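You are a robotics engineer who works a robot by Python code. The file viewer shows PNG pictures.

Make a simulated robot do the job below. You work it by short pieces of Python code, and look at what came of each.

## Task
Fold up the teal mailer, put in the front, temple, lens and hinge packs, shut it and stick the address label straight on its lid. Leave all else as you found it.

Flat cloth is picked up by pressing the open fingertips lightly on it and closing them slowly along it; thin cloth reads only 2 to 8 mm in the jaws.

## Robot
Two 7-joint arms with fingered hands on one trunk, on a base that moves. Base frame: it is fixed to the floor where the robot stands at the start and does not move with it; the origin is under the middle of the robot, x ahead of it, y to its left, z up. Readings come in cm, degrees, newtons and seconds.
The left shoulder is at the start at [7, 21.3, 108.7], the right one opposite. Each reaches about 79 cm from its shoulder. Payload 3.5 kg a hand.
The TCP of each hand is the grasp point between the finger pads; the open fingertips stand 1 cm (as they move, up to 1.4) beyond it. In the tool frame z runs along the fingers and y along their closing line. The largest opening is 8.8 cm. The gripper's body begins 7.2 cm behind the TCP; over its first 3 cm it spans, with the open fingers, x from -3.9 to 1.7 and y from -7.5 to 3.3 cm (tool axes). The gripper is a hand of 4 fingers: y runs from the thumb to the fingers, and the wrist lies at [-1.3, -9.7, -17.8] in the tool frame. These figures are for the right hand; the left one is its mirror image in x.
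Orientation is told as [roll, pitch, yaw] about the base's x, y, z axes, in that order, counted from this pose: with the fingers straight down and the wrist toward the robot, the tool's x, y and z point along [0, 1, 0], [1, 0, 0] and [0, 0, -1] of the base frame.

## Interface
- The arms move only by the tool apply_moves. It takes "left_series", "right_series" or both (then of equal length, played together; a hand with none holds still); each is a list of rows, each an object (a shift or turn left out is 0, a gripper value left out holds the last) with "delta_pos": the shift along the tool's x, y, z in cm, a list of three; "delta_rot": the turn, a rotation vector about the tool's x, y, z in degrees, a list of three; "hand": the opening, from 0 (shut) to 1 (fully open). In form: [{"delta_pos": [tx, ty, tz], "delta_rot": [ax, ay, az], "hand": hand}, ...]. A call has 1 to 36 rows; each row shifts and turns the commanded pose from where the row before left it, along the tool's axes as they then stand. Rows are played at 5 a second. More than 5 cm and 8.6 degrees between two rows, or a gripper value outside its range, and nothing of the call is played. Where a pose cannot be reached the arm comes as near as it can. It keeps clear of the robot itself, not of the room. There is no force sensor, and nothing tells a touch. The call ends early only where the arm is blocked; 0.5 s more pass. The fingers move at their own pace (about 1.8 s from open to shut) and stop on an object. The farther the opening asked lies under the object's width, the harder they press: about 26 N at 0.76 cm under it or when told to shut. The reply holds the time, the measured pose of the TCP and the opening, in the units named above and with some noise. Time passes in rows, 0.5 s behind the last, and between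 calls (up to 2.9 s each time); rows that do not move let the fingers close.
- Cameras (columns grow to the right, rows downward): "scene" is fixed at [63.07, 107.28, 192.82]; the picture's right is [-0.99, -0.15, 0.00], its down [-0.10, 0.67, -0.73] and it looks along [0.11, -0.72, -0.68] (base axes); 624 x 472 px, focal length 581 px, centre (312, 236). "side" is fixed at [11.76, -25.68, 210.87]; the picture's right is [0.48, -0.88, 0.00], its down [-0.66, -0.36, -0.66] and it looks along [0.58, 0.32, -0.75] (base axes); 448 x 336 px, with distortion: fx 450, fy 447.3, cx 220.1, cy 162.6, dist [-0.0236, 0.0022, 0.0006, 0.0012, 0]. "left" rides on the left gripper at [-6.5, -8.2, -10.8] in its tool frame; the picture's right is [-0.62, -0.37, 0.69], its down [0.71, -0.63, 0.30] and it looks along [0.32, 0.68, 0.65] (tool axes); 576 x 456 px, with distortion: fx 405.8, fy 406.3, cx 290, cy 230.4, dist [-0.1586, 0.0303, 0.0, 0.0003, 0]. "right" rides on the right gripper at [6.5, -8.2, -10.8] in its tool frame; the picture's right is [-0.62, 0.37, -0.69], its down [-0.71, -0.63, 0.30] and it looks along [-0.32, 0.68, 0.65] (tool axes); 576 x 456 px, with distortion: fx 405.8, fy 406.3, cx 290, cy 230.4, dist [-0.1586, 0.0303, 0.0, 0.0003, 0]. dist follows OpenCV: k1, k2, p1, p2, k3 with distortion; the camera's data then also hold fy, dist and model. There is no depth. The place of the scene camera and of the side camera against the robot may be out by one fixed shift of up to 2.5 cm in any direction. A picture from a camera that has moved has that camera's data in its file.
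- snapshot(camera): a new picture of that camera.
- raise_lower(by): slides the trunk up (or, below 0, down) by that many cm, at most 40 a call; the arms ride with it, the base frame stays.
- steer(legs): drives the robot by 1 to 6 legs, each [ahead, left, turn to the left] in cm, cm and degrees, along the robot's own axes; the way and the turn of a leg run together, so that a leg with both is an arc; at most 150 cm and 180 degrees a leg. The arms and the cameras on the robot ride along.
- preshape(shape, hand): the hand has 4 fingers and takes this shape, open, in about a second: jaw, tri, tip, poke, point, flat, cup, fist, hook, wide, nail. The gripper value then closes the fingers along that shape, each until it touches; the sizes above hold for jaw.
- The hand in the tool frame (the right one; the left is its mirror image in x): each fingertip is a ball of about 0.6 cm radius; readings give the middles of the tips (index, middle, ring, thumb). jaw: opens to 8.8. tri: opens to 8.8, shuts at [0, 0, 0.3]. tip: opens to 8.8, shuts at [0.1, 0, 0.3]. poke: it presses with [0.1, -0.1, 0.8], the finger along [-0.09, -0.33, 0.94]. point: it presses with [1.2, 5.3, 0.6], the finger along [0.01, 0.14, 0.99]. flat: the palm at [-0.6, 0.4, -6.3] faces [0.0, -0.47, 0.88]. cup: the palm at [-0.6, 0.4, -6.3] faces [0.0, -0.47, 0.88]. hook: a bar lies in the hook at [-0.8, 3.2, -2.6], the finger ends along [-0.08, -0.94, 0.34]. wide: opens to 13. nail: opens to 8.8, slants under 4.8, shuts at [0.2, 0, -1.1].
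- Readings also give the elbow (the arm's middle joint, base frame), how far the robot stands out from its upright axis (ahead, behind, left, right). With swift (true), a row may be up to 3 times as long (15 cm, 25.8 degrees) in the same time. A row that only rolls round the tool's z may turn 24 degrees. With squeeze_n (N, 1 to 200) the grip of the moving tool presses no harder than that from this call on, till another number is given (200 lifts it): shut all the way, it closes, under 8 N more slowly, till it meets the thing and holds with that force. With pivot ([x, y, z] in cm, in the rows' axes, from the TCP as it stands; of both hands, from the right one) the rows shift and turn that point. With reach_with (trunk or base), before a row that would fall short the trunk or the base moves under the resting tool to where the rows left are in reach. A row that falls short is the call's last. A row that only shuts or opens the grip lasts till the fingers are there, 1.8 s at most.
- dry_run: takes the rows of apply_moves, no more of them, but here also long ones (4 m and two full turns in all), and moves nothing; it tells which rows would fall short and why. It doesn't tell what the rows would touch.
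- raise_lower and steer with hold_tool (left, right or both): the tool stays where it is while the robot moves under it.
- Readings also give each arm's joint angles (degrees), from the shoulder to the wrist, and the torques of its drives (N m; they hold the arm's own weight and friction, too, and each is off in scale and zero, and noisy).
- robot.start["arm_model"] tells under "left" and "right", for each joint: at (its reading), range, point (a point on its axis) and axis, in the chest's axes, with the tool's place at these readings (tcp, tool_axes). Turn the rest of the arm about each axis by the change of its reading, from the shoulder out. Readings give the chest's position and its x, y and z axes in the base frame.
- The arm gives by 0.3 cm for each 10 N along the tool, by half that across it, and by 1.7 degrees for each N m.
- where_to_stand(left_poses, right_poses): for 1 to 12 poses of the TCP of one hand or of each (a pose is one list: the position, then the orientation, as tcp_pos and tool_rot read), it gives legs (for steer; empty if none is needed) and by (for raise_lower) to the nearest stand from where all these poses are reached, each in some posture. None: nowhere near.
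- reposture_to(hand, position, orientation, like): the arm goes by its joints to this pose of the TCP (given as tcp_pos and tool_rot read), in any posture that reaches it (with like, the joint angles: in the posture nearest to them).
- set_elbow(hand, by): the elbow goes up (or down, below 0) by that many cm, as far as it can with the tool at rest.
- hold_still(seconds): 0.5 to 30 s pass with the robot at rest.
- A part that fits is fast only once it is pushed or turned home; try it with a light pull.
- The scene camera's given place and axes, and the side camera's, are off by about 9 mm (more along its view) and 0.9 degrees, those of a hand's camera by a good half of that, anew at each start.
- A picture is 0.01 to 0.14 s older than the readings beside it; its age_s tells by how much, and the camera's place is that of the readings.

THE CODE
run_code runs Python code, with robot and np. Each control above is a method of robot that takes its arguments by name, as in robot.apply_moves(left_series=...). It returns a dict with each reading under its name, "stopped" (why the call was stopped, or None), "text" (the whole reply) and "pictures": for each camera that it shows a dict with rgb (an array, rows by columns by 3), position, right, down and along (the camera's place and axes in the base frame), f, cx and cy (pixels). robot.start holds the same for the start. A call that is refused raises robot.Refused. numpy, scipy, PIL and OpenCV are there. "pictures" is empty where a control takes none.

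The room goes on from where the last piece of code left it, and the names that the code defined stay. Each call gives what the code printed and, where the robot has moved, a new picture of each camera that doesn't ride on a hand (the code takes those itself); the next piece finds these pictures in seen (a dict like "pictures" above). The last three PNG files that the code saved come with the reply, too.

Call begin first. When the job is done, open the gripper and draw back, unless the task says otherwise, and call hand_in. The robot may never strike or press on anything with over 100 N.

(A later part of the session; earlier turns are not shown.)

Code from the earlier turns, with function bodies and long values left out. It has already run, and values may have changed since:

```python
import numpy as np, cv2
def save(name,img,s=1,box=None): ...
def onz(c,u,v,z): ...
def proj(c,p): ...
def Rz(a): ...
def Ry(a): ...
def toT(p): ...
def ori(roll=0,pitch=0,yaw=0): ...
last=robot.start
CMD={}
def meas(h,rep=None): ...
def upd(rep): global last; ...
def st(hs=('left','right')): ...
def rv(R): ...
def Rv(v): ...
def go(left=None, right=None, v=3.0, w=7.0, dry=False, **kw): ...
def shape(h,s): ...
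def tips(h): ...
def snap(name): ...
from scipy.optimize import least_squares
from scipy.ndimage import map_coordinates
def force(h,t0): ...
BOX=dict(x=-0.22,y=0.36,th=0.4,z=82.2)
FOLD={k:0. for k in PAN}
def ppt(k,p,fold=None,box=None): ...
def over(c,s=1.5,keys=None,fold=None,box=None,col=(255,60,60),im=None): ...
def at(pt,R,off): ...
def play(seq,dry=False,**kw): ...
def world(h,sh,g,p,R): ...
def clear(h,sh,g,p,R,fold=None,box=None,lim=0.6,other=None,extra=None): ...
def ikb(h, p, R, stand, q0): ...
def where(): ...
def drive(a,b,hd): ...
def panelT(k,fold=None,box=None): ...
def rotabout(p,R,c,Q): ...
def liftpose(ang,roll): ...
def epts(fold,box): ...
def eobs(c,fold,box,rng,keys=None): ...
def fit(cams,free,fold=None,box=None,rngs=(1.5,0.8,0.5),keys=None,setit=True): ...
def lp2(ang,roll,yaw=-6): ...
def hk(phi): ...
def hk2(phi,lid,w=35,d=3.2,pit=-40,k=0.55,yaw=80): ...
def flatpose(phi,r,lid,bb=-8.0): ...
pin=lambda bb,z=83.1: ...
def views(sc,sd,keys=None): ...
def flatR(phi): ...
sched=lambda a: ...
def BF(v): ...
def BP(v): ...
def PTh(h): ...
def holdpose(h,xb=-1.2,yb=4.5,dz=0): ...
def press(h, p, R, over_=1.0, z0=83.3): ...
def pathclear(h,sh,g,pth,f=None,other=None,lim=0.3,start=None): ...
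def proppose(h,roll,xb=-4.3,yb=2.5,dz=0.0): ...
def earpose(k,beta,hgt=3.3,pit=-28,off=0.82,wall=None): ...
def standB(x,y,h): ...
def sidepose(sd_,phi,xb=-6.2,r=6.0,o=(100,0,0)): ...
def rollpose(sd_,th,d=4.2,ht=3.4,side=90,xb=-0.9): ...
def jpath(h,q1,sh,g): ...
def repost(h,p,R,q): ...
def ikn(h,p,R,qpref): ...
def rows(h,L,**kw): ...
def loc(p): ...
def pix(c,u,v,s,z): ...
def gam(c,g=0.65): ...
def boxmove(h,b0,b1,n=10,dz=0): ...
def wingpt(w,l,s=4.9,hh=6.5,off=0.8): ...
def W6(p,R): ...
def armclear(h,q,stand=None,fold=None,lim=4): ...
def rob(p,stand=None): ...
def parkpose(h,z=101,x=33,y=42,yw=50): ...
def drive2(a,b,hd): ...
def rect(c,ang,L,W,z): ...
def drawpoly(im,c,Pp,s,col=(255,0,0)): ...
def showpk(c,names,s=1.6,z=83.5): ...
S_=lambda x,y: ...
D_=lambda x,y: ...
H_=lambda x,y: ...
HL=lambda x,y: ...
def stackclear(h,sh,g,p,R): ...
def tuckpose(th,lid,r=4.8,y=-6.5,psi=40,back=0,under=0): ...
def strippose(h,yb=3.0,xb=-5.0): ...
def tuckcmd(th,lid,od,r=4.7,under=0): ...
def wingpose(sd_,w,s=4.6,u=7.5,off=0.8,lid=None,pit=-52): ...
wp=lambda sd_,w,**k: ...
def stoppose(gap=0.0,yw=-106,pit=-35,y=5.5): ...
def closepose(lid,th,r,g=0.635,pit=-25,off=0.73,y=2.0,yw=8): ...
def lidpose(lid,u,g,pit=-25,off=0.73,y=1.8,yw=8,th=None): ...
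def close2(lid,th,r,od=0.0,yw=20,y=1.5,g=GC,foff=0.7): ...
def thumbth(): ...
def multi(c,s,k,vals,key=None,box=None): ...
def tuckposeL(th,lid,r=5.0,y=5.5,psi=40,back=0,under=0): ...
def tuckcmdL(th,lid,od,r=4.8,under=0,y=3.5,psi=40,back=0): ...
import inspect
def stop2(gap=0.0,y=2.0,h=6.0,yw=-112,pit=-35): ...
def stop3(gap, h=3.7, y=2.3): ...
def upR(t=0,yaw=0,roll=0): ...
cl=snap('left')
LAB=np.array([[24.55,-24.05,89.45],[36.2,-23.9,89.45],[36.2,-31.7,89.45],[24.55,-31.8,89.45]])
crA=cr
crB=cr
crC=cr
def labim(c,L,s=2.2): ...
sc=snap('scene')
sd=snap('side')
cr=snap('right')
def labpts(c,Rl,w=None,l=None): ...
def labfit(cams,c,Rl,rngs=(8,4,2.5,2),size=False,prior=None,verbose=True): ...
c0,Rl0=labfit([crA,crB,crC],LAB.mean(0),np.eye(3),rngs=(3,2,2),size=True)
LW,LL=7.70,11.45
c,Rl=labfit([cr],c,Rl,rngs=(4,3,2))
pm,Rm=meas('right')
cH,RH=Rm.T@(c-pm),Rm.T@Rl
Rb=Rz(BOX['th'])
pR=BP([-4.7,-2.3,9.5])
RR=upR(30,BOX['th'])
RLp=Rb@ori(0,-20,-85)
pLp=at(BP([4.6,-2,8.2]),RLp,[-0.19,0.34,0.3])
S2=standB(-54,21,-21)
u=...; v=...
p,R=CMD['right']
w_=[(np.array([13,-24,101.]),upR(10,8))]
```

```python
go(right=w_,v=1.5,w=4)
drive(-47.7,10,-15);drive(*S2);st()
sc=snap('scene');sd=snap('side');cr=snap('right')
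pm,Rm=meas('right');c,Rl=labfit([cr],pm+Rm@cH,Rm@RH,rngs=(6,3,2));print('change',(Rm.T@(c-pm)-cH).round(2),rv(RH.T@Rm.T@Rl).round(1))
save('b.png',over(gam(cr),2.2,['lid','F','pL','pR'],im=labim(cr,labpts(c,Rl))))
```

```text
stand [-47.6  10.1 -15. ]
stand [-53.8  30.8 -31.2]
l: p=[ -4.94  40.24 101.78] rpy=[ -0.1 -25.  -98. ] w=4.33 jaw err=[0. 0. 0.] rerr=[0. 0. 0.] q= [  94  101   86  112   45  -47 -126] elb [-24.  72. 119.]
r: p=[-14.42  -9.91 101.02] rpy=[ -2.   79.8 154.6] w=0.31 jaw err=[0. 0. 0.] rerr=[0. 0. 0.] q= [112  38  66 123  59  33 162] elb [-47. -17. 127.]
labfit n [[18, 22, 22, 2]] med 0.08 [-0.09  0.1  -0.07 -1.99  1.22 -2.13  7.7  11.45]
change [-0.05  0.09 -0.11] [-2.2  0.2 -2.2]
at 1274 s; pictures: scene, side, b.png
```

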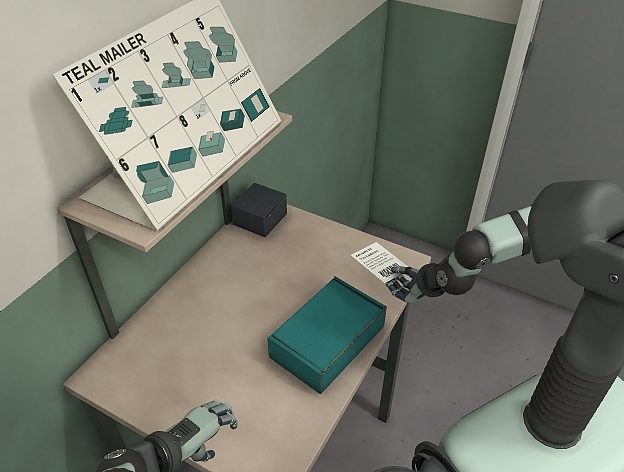

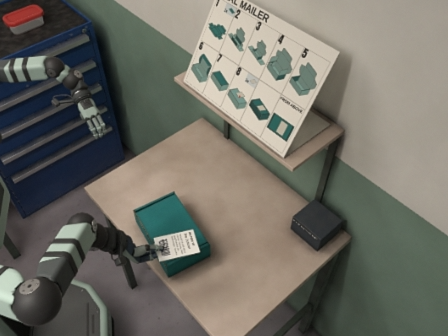

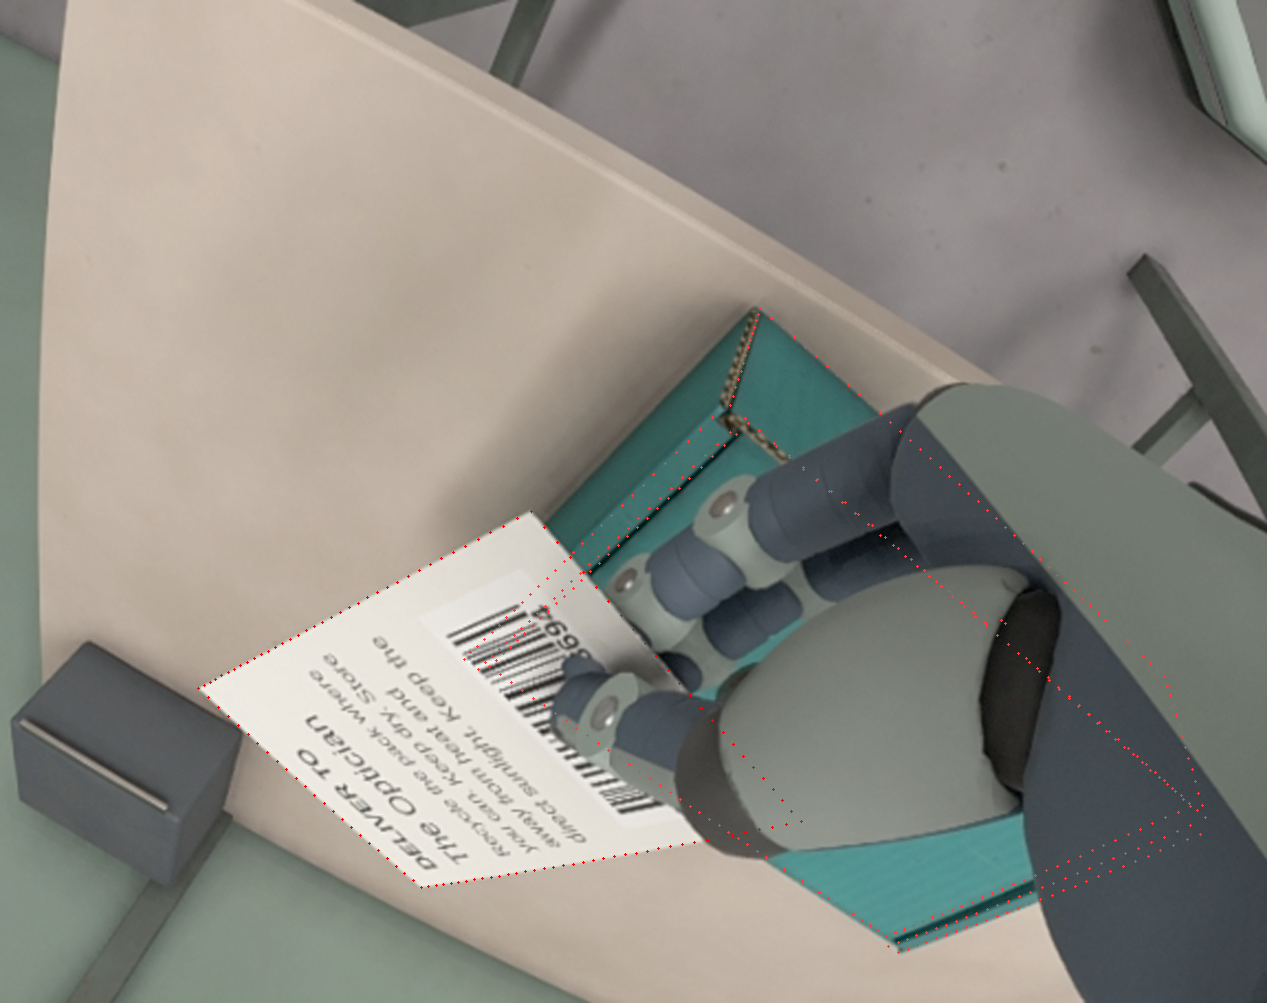

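```python
cH,RH=Rm.T@(c-pm),Rm.T@Rl
TX,TY,ZL=-0.2,-1.9,7.42
def labpose(pit,h,dx=0,dy=0,dyaw=0):
    Rl=Rz(BOX['th']+dyaw)@Ry(pit);far=BP([TX+LL/2+dx,TY+dy,ZL+h]);c=far-Rl[:,0]*LL/2;R=Rl@RH.T
    return c-R@cH,R
def pinpose(h,x=4.7,y=-1.9,yw=-85,pit=-20):
    R=Rz(BOX['th'])@ori(0,pit,yw);return at(BP([x,y,ZL+0.6+h]),R,[-0.19,0.34,0.3]),R
w_=[labpose(10,9,-3),labpose(14,3)]
print(pathclear('right','jaw',0,w_,lim=1),go(right=w_,dry=True)[:60])
go(right=w_,v=1.5,w=4)
shape('left','poke')
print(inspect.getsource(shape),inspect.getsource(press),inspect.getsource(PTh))
l_=[(pinpose(11,y=20)[0],pinpose(0)[1]),pinpose(6,x=6,y=4)]
print(pathclear('left','poke',1,l_,lim=1,other=('right','jaw',0,*w_[-1])),go(left=l_,dry=True)[:60])
st();print(np.array(last['left_fingertips']))
```

```text
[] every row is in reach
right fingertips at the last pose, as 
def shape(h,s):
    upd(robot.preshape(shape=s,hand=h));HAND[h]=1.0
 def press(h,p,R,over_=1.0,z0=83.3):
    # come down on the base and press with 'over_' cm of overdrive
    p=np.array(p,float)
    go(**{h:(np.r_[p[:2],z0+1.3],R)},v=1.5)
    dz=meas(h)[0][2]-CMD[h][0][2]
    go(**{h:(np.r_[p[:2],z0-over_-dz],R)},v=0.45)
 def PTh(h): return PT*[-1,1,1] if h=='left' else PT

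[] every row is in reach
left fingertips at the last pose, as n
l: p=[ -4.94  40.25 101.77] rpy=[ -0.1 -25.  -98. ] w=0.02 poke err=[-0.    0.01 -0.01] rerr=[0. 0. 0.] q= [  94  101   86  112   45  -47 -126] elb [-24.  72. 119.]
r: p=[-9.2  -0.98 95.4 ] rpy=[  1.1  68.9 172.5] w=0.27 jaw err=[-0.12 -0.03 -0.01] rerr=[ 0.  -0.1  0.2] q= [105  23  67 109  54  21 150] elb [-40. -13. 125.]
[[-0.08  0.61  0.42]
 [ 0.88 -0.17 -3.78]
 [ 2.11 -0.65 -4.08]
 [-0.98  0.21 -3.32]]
at 1278 s; pictures: scene, side
```

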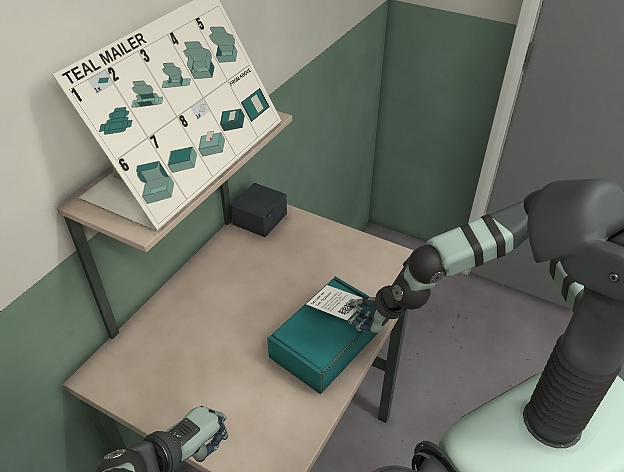

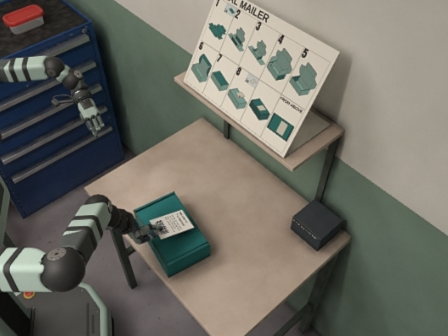

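```python
go(left=l_,v=3.5,w=6);upd(robot.hold_still(seconds=0.5));st()
def labrep(c,Rl):
    Q=np.array([loc(q) for q in labpts(c,Rl)]);M=Rz(BOX['th']).T@Rl
    print('corners',Q.round(2).tolist(),'yaw',round(np.degrees(np.arctan2(M[1,0],M[0,0])),1),'pitch',round(-np.degrees(np.arcsin(M[2,0])),1),'roll',round(np.degrees(np.arcsin(M[2,1])),1))
def look(c=None,Rl=None,both=True,rngs=(5,3,2)):
    global sc,sd,cl,cr
    sc=snap('scene');sd=snap('side');cl=snap('left');cr=snap('right')
    pm,Rm=meas('right')
    if c is None: c,Rl=pm+Rm@cH,Rm@RH
    c1,R1=labfit([cr],c,Rl,rngs=rngs);labrep(c1,R1)
    c2,R2=labfit([cl,sc,sd],c1,R1,rngs=(5,3,2));labrep(c2,R2)
    K=['lid','F','pL','pR']
    save('b.png',np.hstack([over(gam(cl),1.5,K,im=labim(cl,labpts(c1,R1),1.5)),over(gam(cr),1.5,K,im=labim(cr,labpts(c1,R1),1.5))]))
    save('a.png',np.hstack([labim(sc,labpts(c1,R1),5)[5*255:5*400,5*250:5*410],labim(sd,labpts(c1,R1),7)[7*180:7*180+725,7*110:7*230]]))
    return c1,R1
c,Rl=look()
pm,Rm=meas('right');print('change',(Rm.T@(c-pm)-cH).round(2),rv(RH.T@Rm.T@Rl).round(1))
for cams in ([sc,sd],[cl],[cr]): fit(cams,['x','y','th'],keys=['sR','sL','lid','base','B','pL','pR','F'],rngs=(0.6,0.4,0.3),setit=False)
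```

```text
l: p=[ 2.63  3.85 96.22] rpy=[  0.2 -20.2 -95.3] w=0.02 poke err=[ 0.01  0.02 -0.17] rerr=[-0.2 -0.2 -0. ] q= [  86   34   85   73   28  -20 -106] elb [ -7.  44. 117.]
r: p=[-9.23 -1.05 95.39] rpy=[  1.   69.  172.4] w=0.27 jaw err=[-0.15 -0.09 -0.02] rerr=[ 0.  -0.2  0.2] q= [104  23  67 109  54  22 150] elb [-40. -13. 125.]
labfit n [[18, 22, 19, 0]] med 0.06 [ 0.05  0.05  0.18  0.59  0.34  1.03  7.7  11.45]
corners [[-5.75, 1.78, 13.42], [5.35, 2.04, 10.61], [5.51, -5.65, 10.53], [-5.58, -5.92, 13.34]] yaw 1.4 pitch 14.2 roll 0.6
labfit n [[20, 22, 21, 9], [7, 8, 6, 2], [8, 7, 6, 1]] med 0.11 [-0.47 -0.27  0.11 -0.    0.46 -0.18  7.7  11.45]
corners [[-6.14, 1.45, 13.57], [4.94, 1.68, 10.67], [5.08, -6.02, 10.6], [-5.99, -6.25, 13.5]] yaw 1.2 pitch 14.7 roll 0.5
change [-0.06 -0.18 -0.02] [0.3 0.4 1.1]
fit {'x': '-4.21~0.0', 'y': '0.81~0.0', 'th': '-10.06~0.2'} [145, 153] 0.3
fit {'x': '-4.48~0.7', 'y': '0.32~4.0', 'th': '-9.83~0.3'} [28] 0.37
fit {'x': '-4.12~0.0', 'y': '0.73~0.0', 'th': '-10.06~0.1'} [133] 0.24
at 1282 s; pictures: scene, side, b.png, a.png
```

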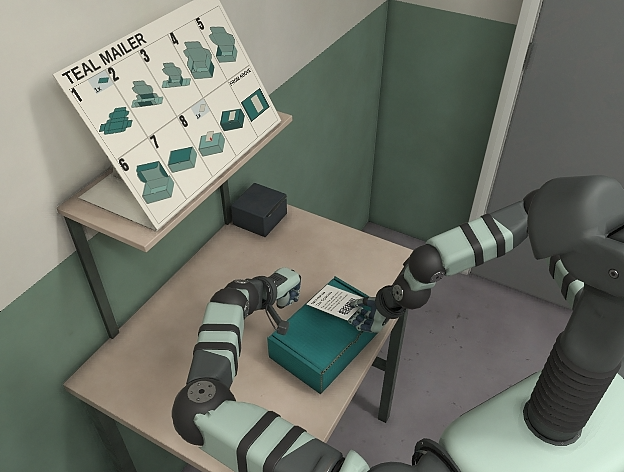

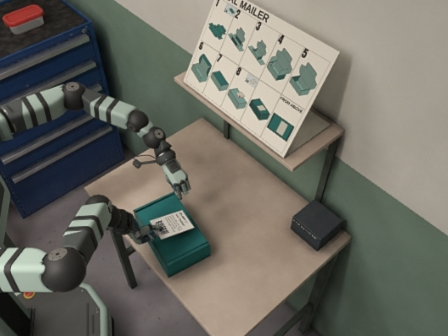

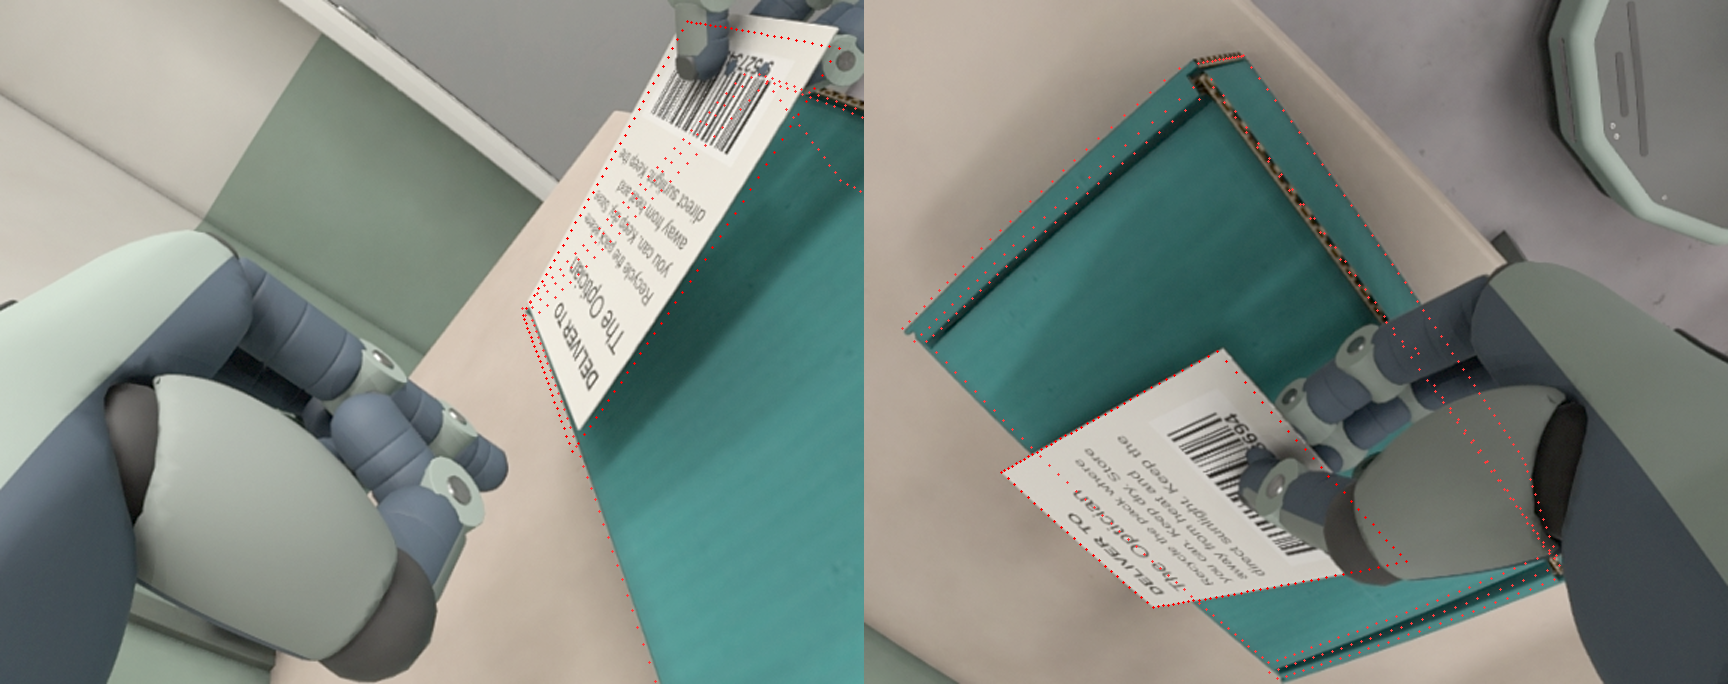

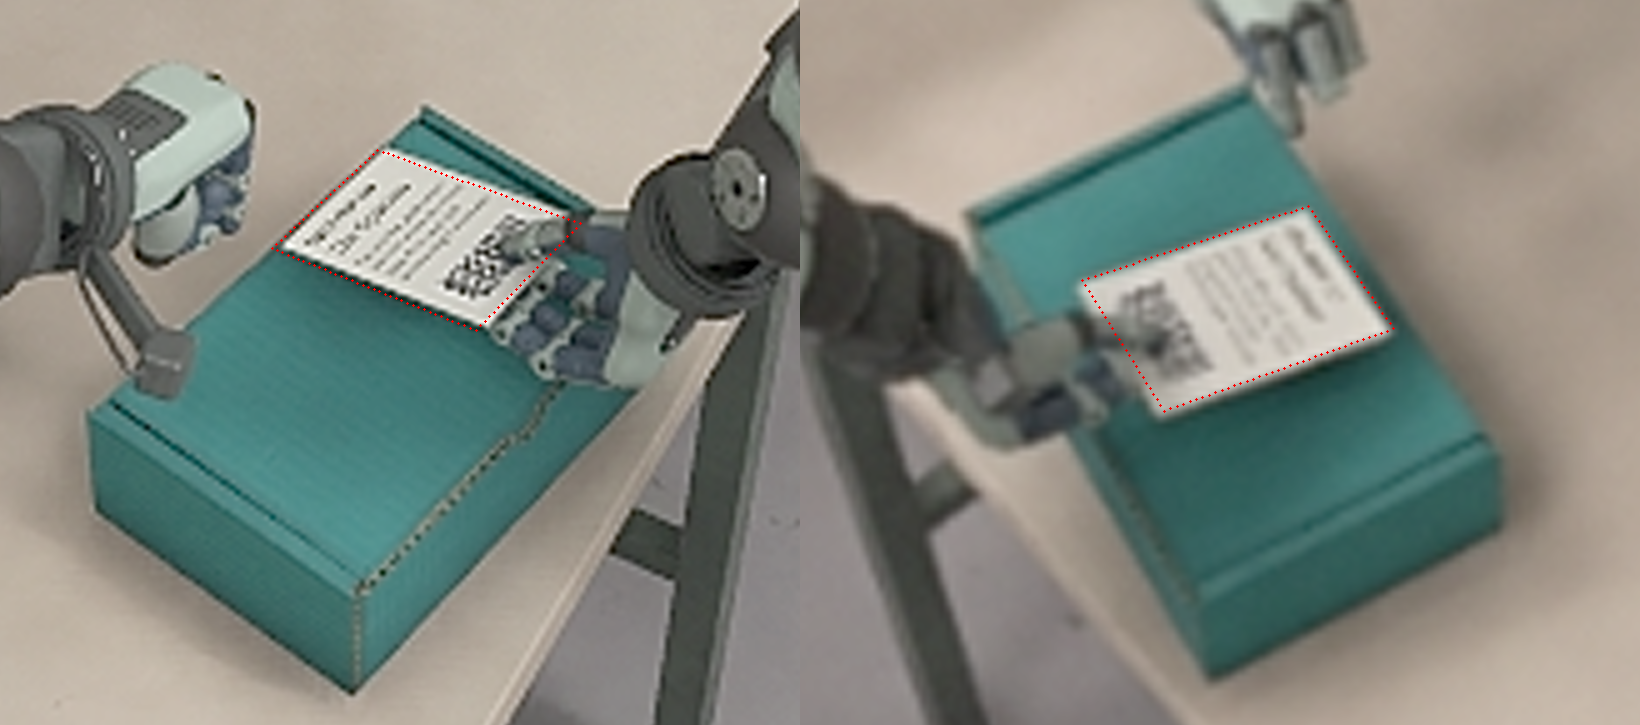

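```python
BOX.update(x=-4.18,y=0.75,th=-10.06)
cH,RH=Rm.T@(c-pm),Rm.T@Rl
w_=[labpose(16,0.7,dx=0.3)]
print(pathclear('right','jaw',0,w_,lim=0.8),go(right=w_,dry=True)[:60])
go(right=w_,left=[pinpose(4,x=5,y=0)],v=0.8,w=3);upd(robot.hold_still(seconds=0.5));st()
c,Rl=look()
pm,Rm=meas('right');print('change',(Rm.T@(c-pm)-cH).round(2),rv(RH.T@Rm.T@Rl).round(1),loc(pm))
```

```text
[] every row is in reach
right fingertips at the last pose, as 
l: p=[ 0.91  0.39 94.33] rpy=[  0.2 -20.2 -95.3] w=0.02 poke err=[-0.06  0.11 -0.06] rerr=[-0.2 -0.2 -0.2] q= [  84   28   84   69   25  -18 -105] elb [ -8.  41. 116.]
r: p=[-8.72 -0.78 93.36] rpy=[  2.3  67.3 172.7] w=0.17 jaw err=[-0.02  0.01  0.1 ] rerr=[ 0.  -0.1  0.2] q= [102  20  66 105  54  21 150] elb [-38. -12. 124.]
labfit n [[18, 22, 20, 0]] med 0.04 [ 0.05 -0.19 -0.11  0.02 -0.07 -0.33  7.7  11.45]
corners [[-5.12, 1.81, 11.26], [5.9, 1.79, 8.14], [5.88, -5.91, 8.13], [-5.14, -5.89, 11.25]] yaw -0.1 pitch 15.9 roll 0.1
labfit n [[14, 22, 18, 4], [8, 8, 5, 1], [7, 8, 6, 0]] med 0.07 [-0.37 -0.08  0.23  0.12  0.18  0.28  7.7  11.45]
corners [[-5.48, 1.64, 11.52], [5.52, 1.68, 8.35], [5.54, -6.02, 8.33], [-5.46, -6.06, 11.5]] yaw 0.2 pitch 16.0 roll 0.2
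change [0.17 0.08 0.12] [ 0.1 -0.1 -0.3] [-4.2  -2.3  11.16]
at 1284 s; pictures: scene, side, b.png, a.png
```

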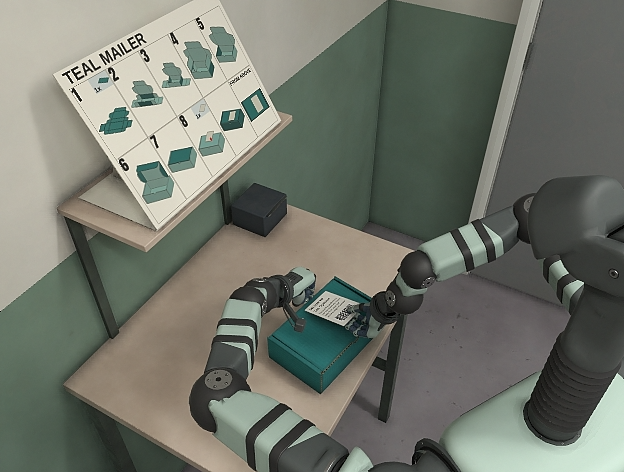

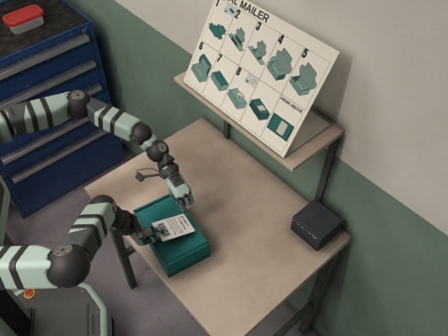

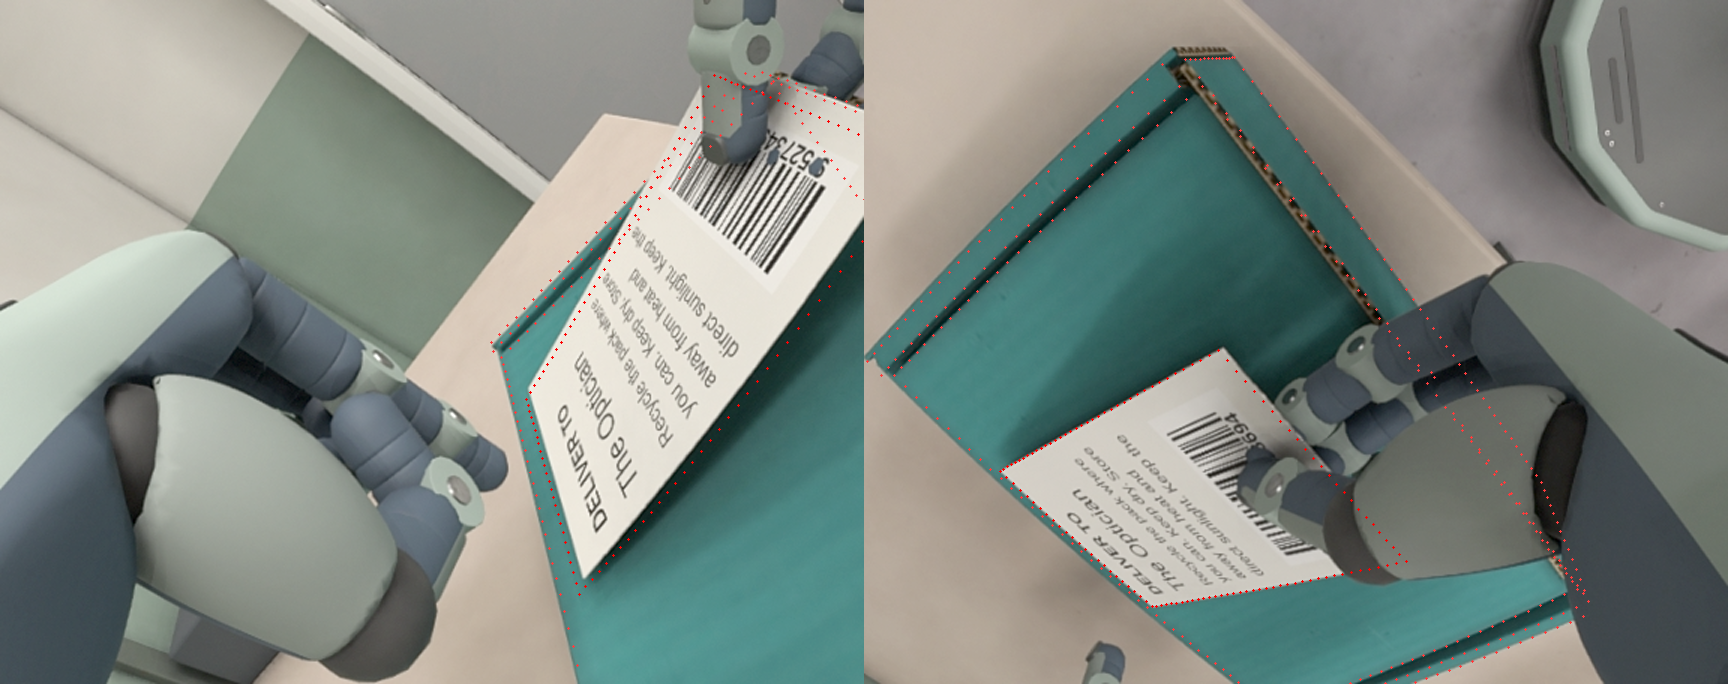

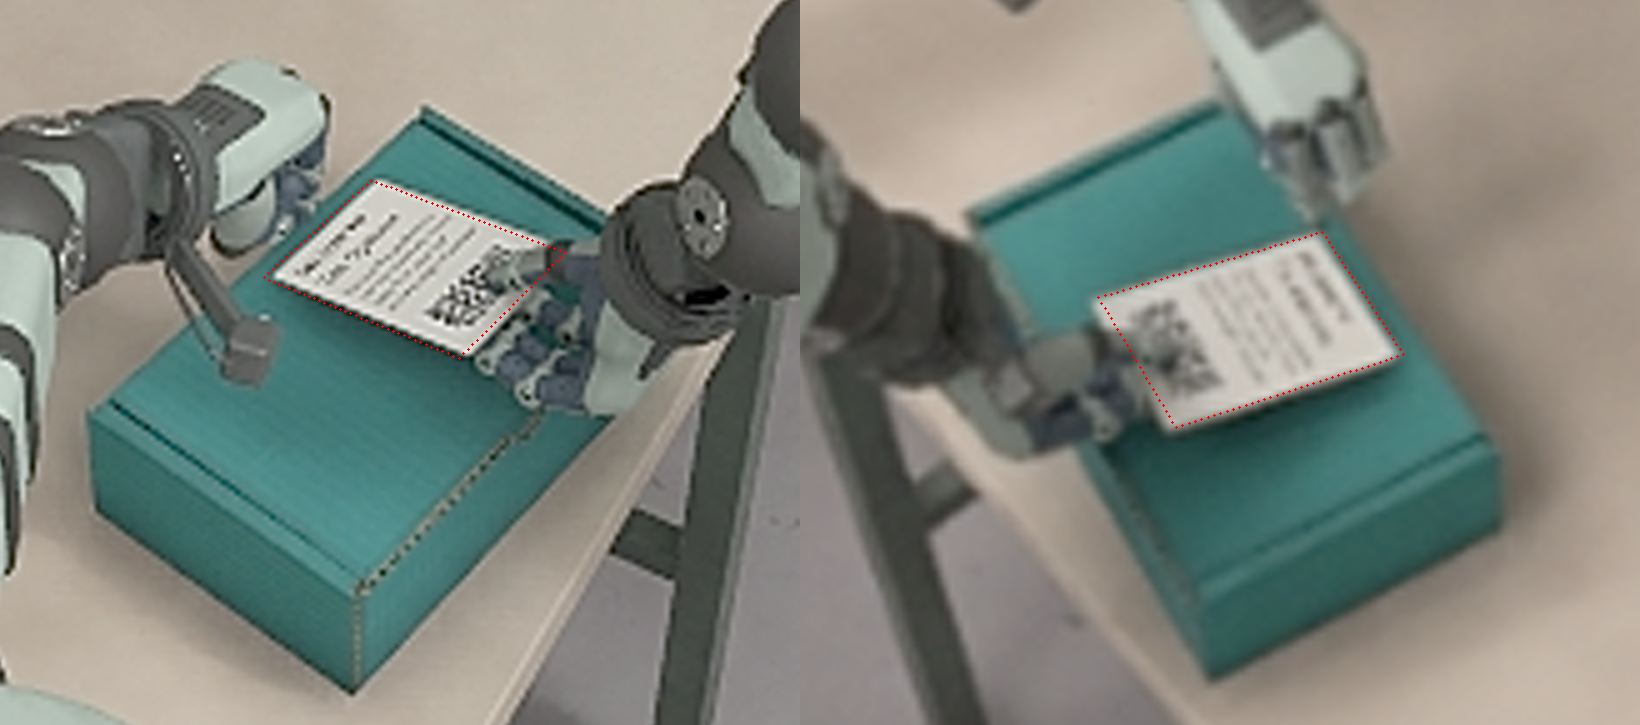

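```python
p,R=CMD['right'];ay=BF([0,1,0])
w_=[(p+BF([-0.15,0,-0.8]),R),(p+BF([-0.38,0,-1.6]),Rv(ay*3.5)@R)]
print(loc(w_[-1][0]),pathclear('right','jaw',0,w_,lim=0.6))
go(right=w_,left=[pinpose(3,x=4.6,y=-1.2),pinpose(2,x=4.5)],v=0.4,w=2);upd(robot.hold_still(seconds=0.5));st()
Rl=Rz(BOX['th'])@Ry(11.5);c=BP([5.7,-2.05,7.45])-Rl[:,0]*LL/2
c,Rl=look(c,Rl,rngs=(12,6,3,2))
pm,Rm=meas('right');print('change',(Rm.T@(c-pm)-cH).round(2),rv(RH.T@Rm.T@Rl).round(1),loc(pm))
```

```text
[-4.56 -2.31  9.46] ['[1:1.0] middle/F:0.2 middle/lid:0.3 middle/tuck:0.4']
l: p=[ 0.17 -1.47 92.18] rpy=[  0.2 -20.1 -95.3] w=0.02 poke err=[ 0.03  0.03 -0.21] rerr=[-0.1 -0.2 -0.2] q= [  82   24   83   66   23  -17 -105] elb [ -8.  39. 115.]
r: p=[-9.18 -0.71 91.78] rpy=[  2.3  63.9 172.4] w=0.18 jaw err=[-0.11  0.02  0.12] rerr=[-0.1 -0.2 -0.1] q= [101  18  65 103  55  19 150] elb [-38. -12. 124.]
labfit n [[19, 21, 17, 0]] med 0.04 [-0.18 -0.04 -0.17  0.05  0.43 -0.4   7.7  11.45]
corners [[-5.65, 1.76, 9.61], [5.55, 1.69, 7.24], [5.49, -6.01, 7.24], [-5.71, -5.93, 9.61]] yaw -0.4 pitch 11.9 roll -0.0
labfit n [[9, 21, 19, 0], [4, 4, 5, 1], [4, 3, 5, 1]] med 0.09 [-0.33  0.    0.05  0.42 -0.02  0.34  7.7  11.45]
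corners [[-6.0, 1.67, 9.69], [5.2, 1.67, 7.31], [5.19, -6.03, 7.26], [-6.01, -6.03, 9.63]] yaw 0.0 pitch 12.0 roll 0.4
change [ 0.22 -0.49 -0.04] [ 0.2 -7.4 -0.3] [-4.67 -2.31  9.58]
at 1287 s; pictures: scene, side, b.png, a.png
```

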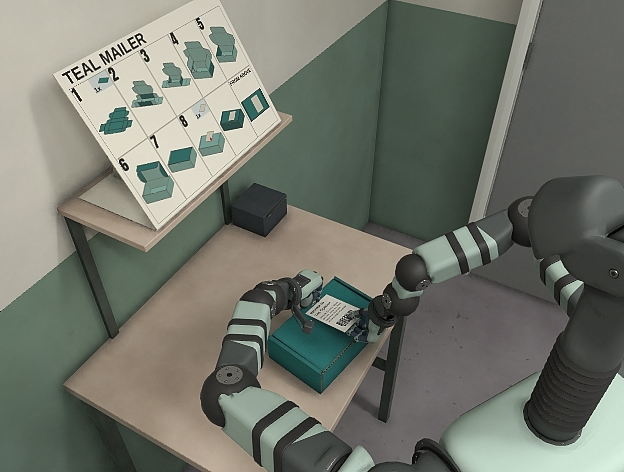

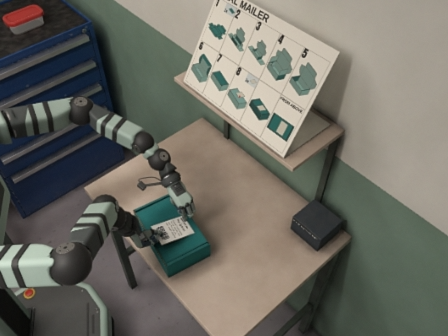

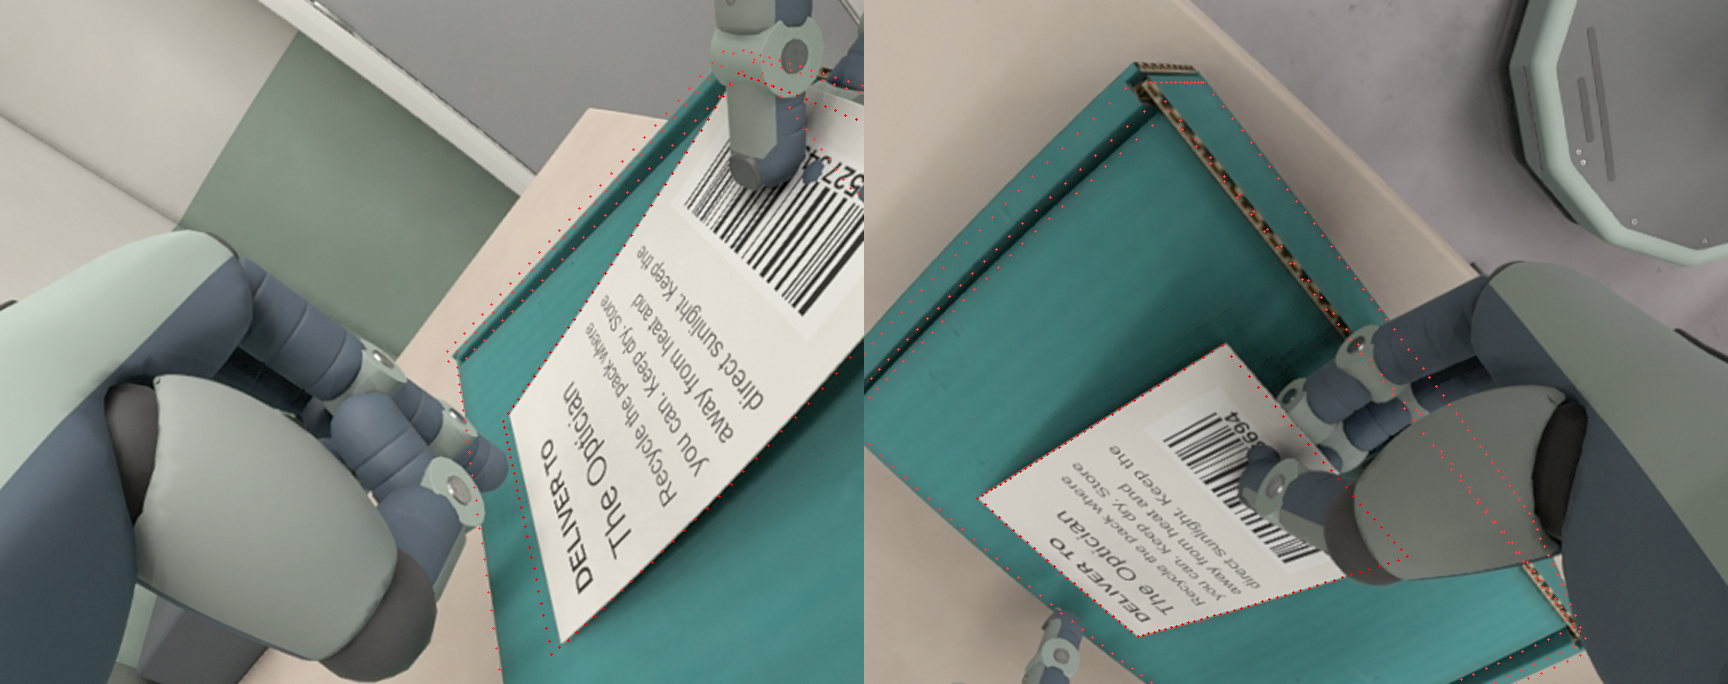

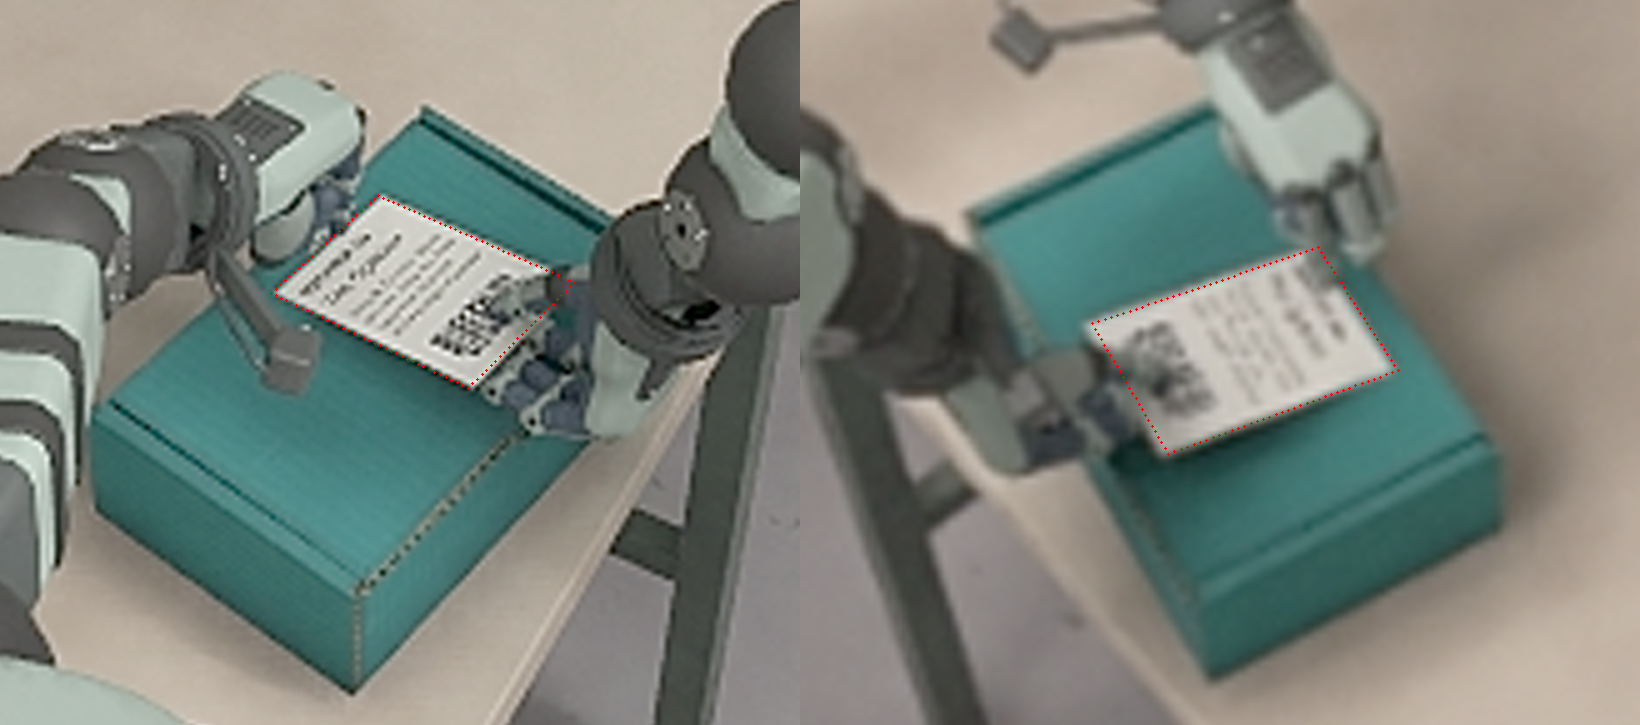

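```python
def tipav(h,n=2):
    a=[]
    for i in range(n): upd(robot.hold_still(seconds=0.5));a.append(loc(tips(h)))
    return np.mean(a,0)
t_=tipav('left')[0];print(t_)
pL_,RL=CMD['left'];pin0=pL_+BF(np.array([4.3,-2.15,8.08])-t_)
go(left=[(pin0+[0,0,0.6],RL)],v=0.6)
tq=np.array(last['left_joint torques'])
go(left=[(pin0+[0,0,0.0],RL),(pin0+[0,0,-0.3],RL)],v=0.2)
print(tipav('left')[0],force('left',tq).round(1));st()
c,Rl=look(c,Rl,rngs=(6,3,2))
```

```text
[ 4.45 -1.47  9.76]
[ 4.34 -2.25  8.13] [0.6 0.8 2.5]
l: p=[-0.03 -2.11 90.55] rpy=[  0.2 -20.3 -95.2] w=0.02 poke err=[0.09 0.03 0.15] rerr=[-0.3 -0.2 -0.1] q= [  80   22   82   63   21  -18 -106] elb [ -9.  39. 114.]
r: p=[-9.19 -0.69 91.78] rpy=[  2.2  63.9 172.6] w=0.39 jaw err=[-0.12  0.04  0.12] rerr=[-0.1 -0.2  0.2] q= [101  18  65 103  55  19 150] elb [-38. -12. 124.]
labfit n [[16, 4, 18, 0]] med 0.03 [-0.07 -0.    0.04 -0.11  0.19 -0.03  7.7  11.45]
corners [[-5.72, 1.76, 9.65], [5.47, 1.67, 7.25], [5.42, -6.03, 7.27], [-5.78, -5.94, 9.67]] yaw -0.5 pitch 12.1 roll -0.2
labfit n [[6, 3, 17, 1], [4, 2, 6, 2], [5, 0, 4, 0]] med 0.12 [-0.27  0.    0.11  0.55  0.46 -0.41  7.7  11.45]
corners [[-5.94, 1.75, 9.84], [5.23, 1.59, 7.34], [5.11, -6.11, 7.3], [-6.06, -5.95, 9.81]] yaw -0.8 pitch 12.7 roll 0.3
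at 1292 s; pictures: scene, side, b.png, a.png
```

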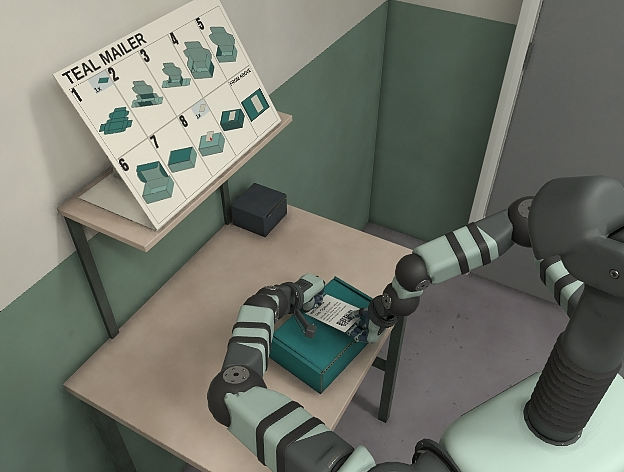

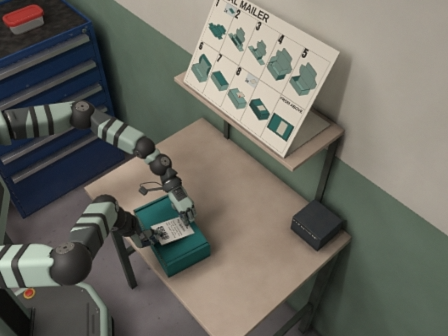

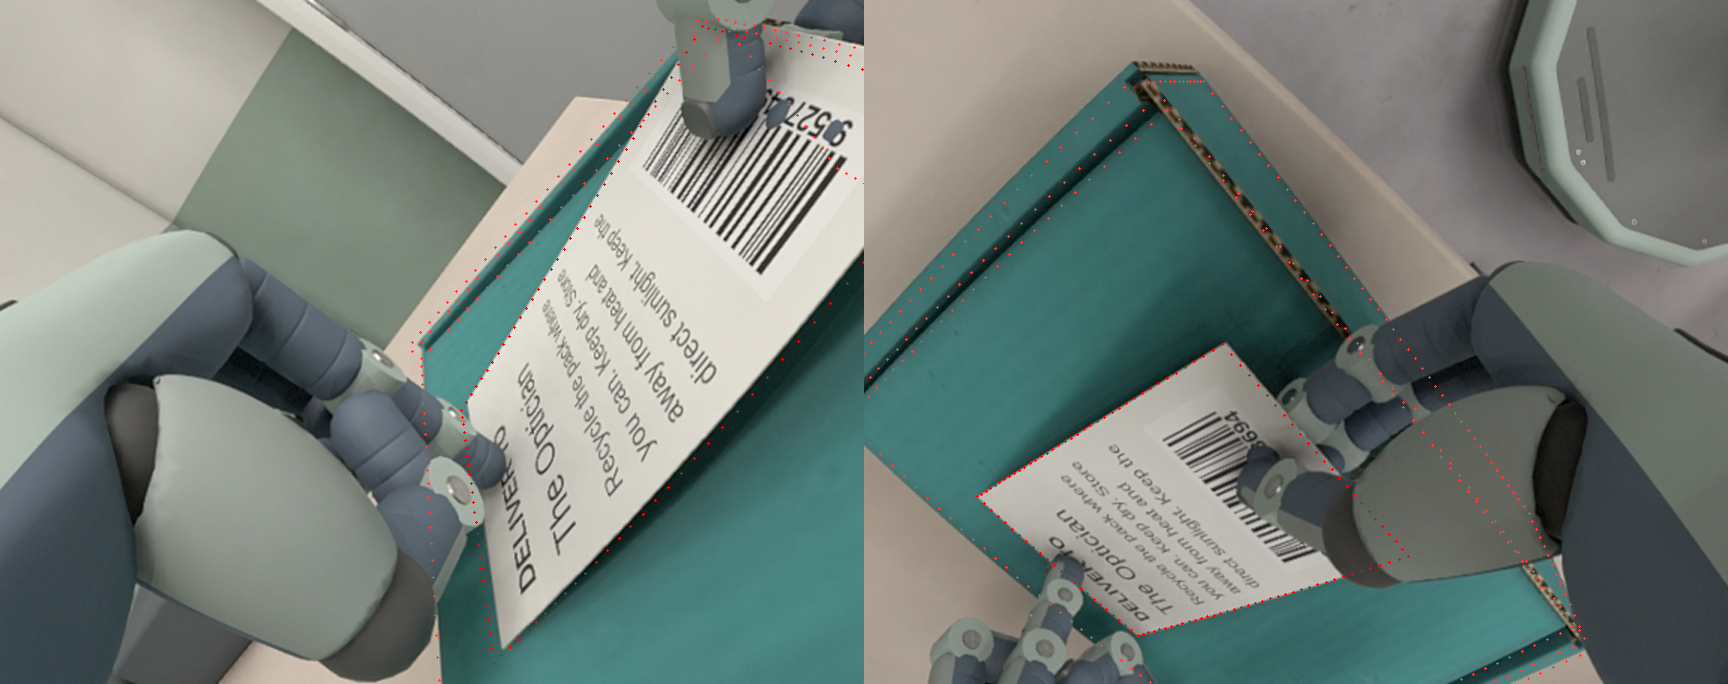

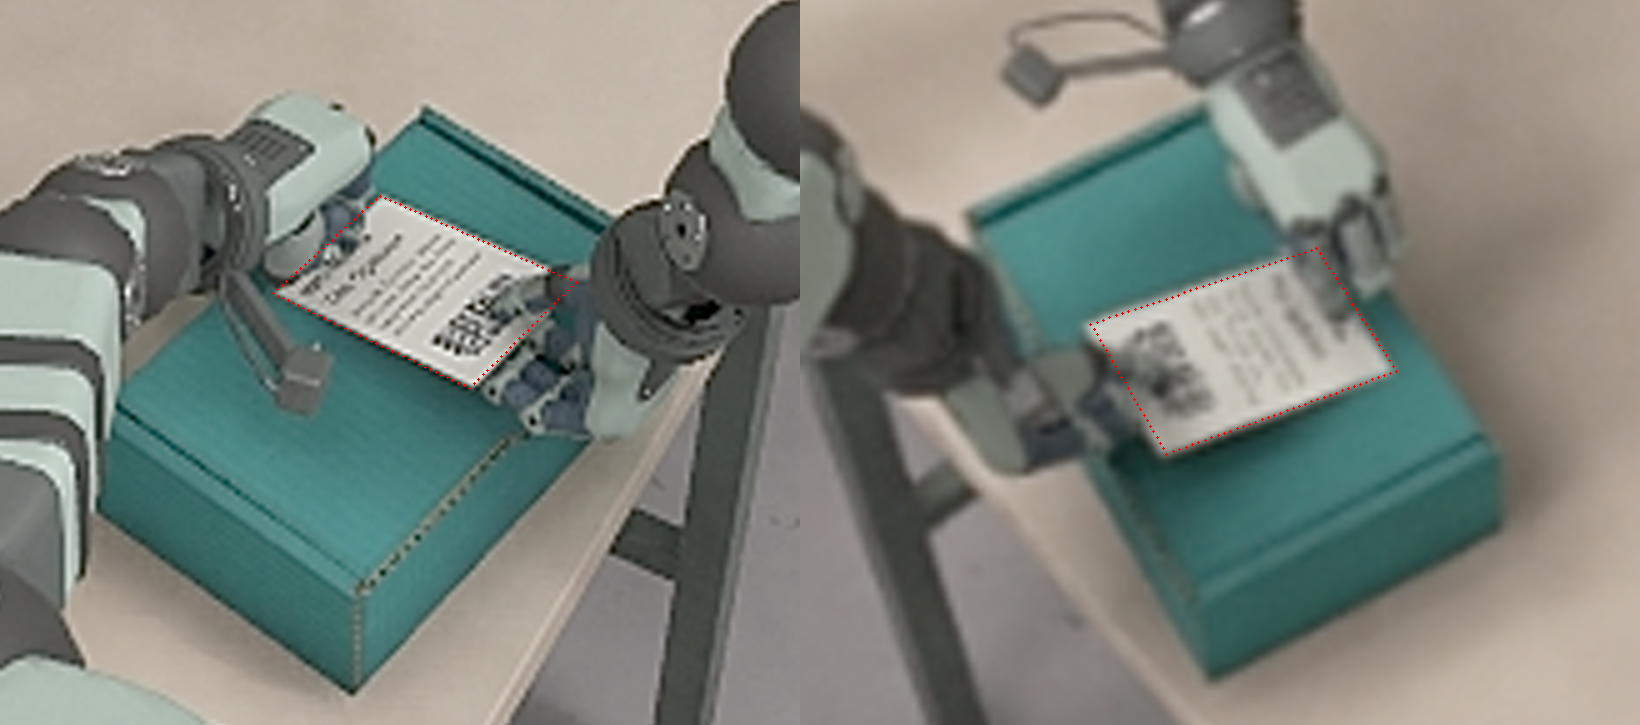

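```python
go(left=[(pin0+[0,0,-0.42],RL)],v=0.2)
p,R=CMD['right'];ty=R[:,1]
play({'right':[(p-ty*s,R,g) for s,g in [(0.15,0.06),(0.4,0.11),(0.65,0.16),(0.85,0.2),(0.85,0.2)]]})
print(tipav('right',1).round(2));st()
c,Rl=look(c,Rl,rngs=(8,4,2))
```

```text
[[-4.57 -2.86  8.68]
 [-4.67 -1.59  8.71]
 [-4.96 -0.17  8.91]
 [-3.36 -2.32 11.46]]
l: p=[ 0.   -2.14 90.56] rpy=[  0.3 -20.4 -95.2] w=0.02 poke err=[0.12 0.   0.28] rerr=[-0.4 -0.2 -0. ] q= [  80   22   82   63   21  -18 -106] elb [ -9.  39. 114.]
r: p=[-8.84 -0.86 92.44] rpy=[  2.2  63.7 172.3] w=1.66 jaw err=[-0.14 -0.08  0.02] rerr=[-0.1  0.  -0.1] q= [102  18  66 102  55  18 150] elb [-38. -12. 124.]
labfit n [[11, 4, 17, 4]] med 0.04 [-0.1   0.09  0.08 -0.51 -0.2   0.17  7.7  11.45]
corners [[-5.85, 1.83, 9.66], [5.35, 1.75, 7.32], [5.32, -5.95, 7.41], [-5.89, -5.87, 9.75]] yaw -0.4 pitch 11.8 roll -0.6
labfit n [[3, 3, 16, 3], [4, 1, 4, 2], [2, 0, 3, 0]] med 0.07 [-0.19 -0.12 -0.    1.02  0.31 -0.84  7.7  11.45]
corners [[-5.95, 1.73, 9.77], [5.23, 1.53, 7.33], [5.09, -6.17, 7.29], [-6.1, -5.97, 9.73]] yaw -1.0 pitch 12.3 roll 0.3
at 1294 s; pictures: scene, side, b.png, a.png
```

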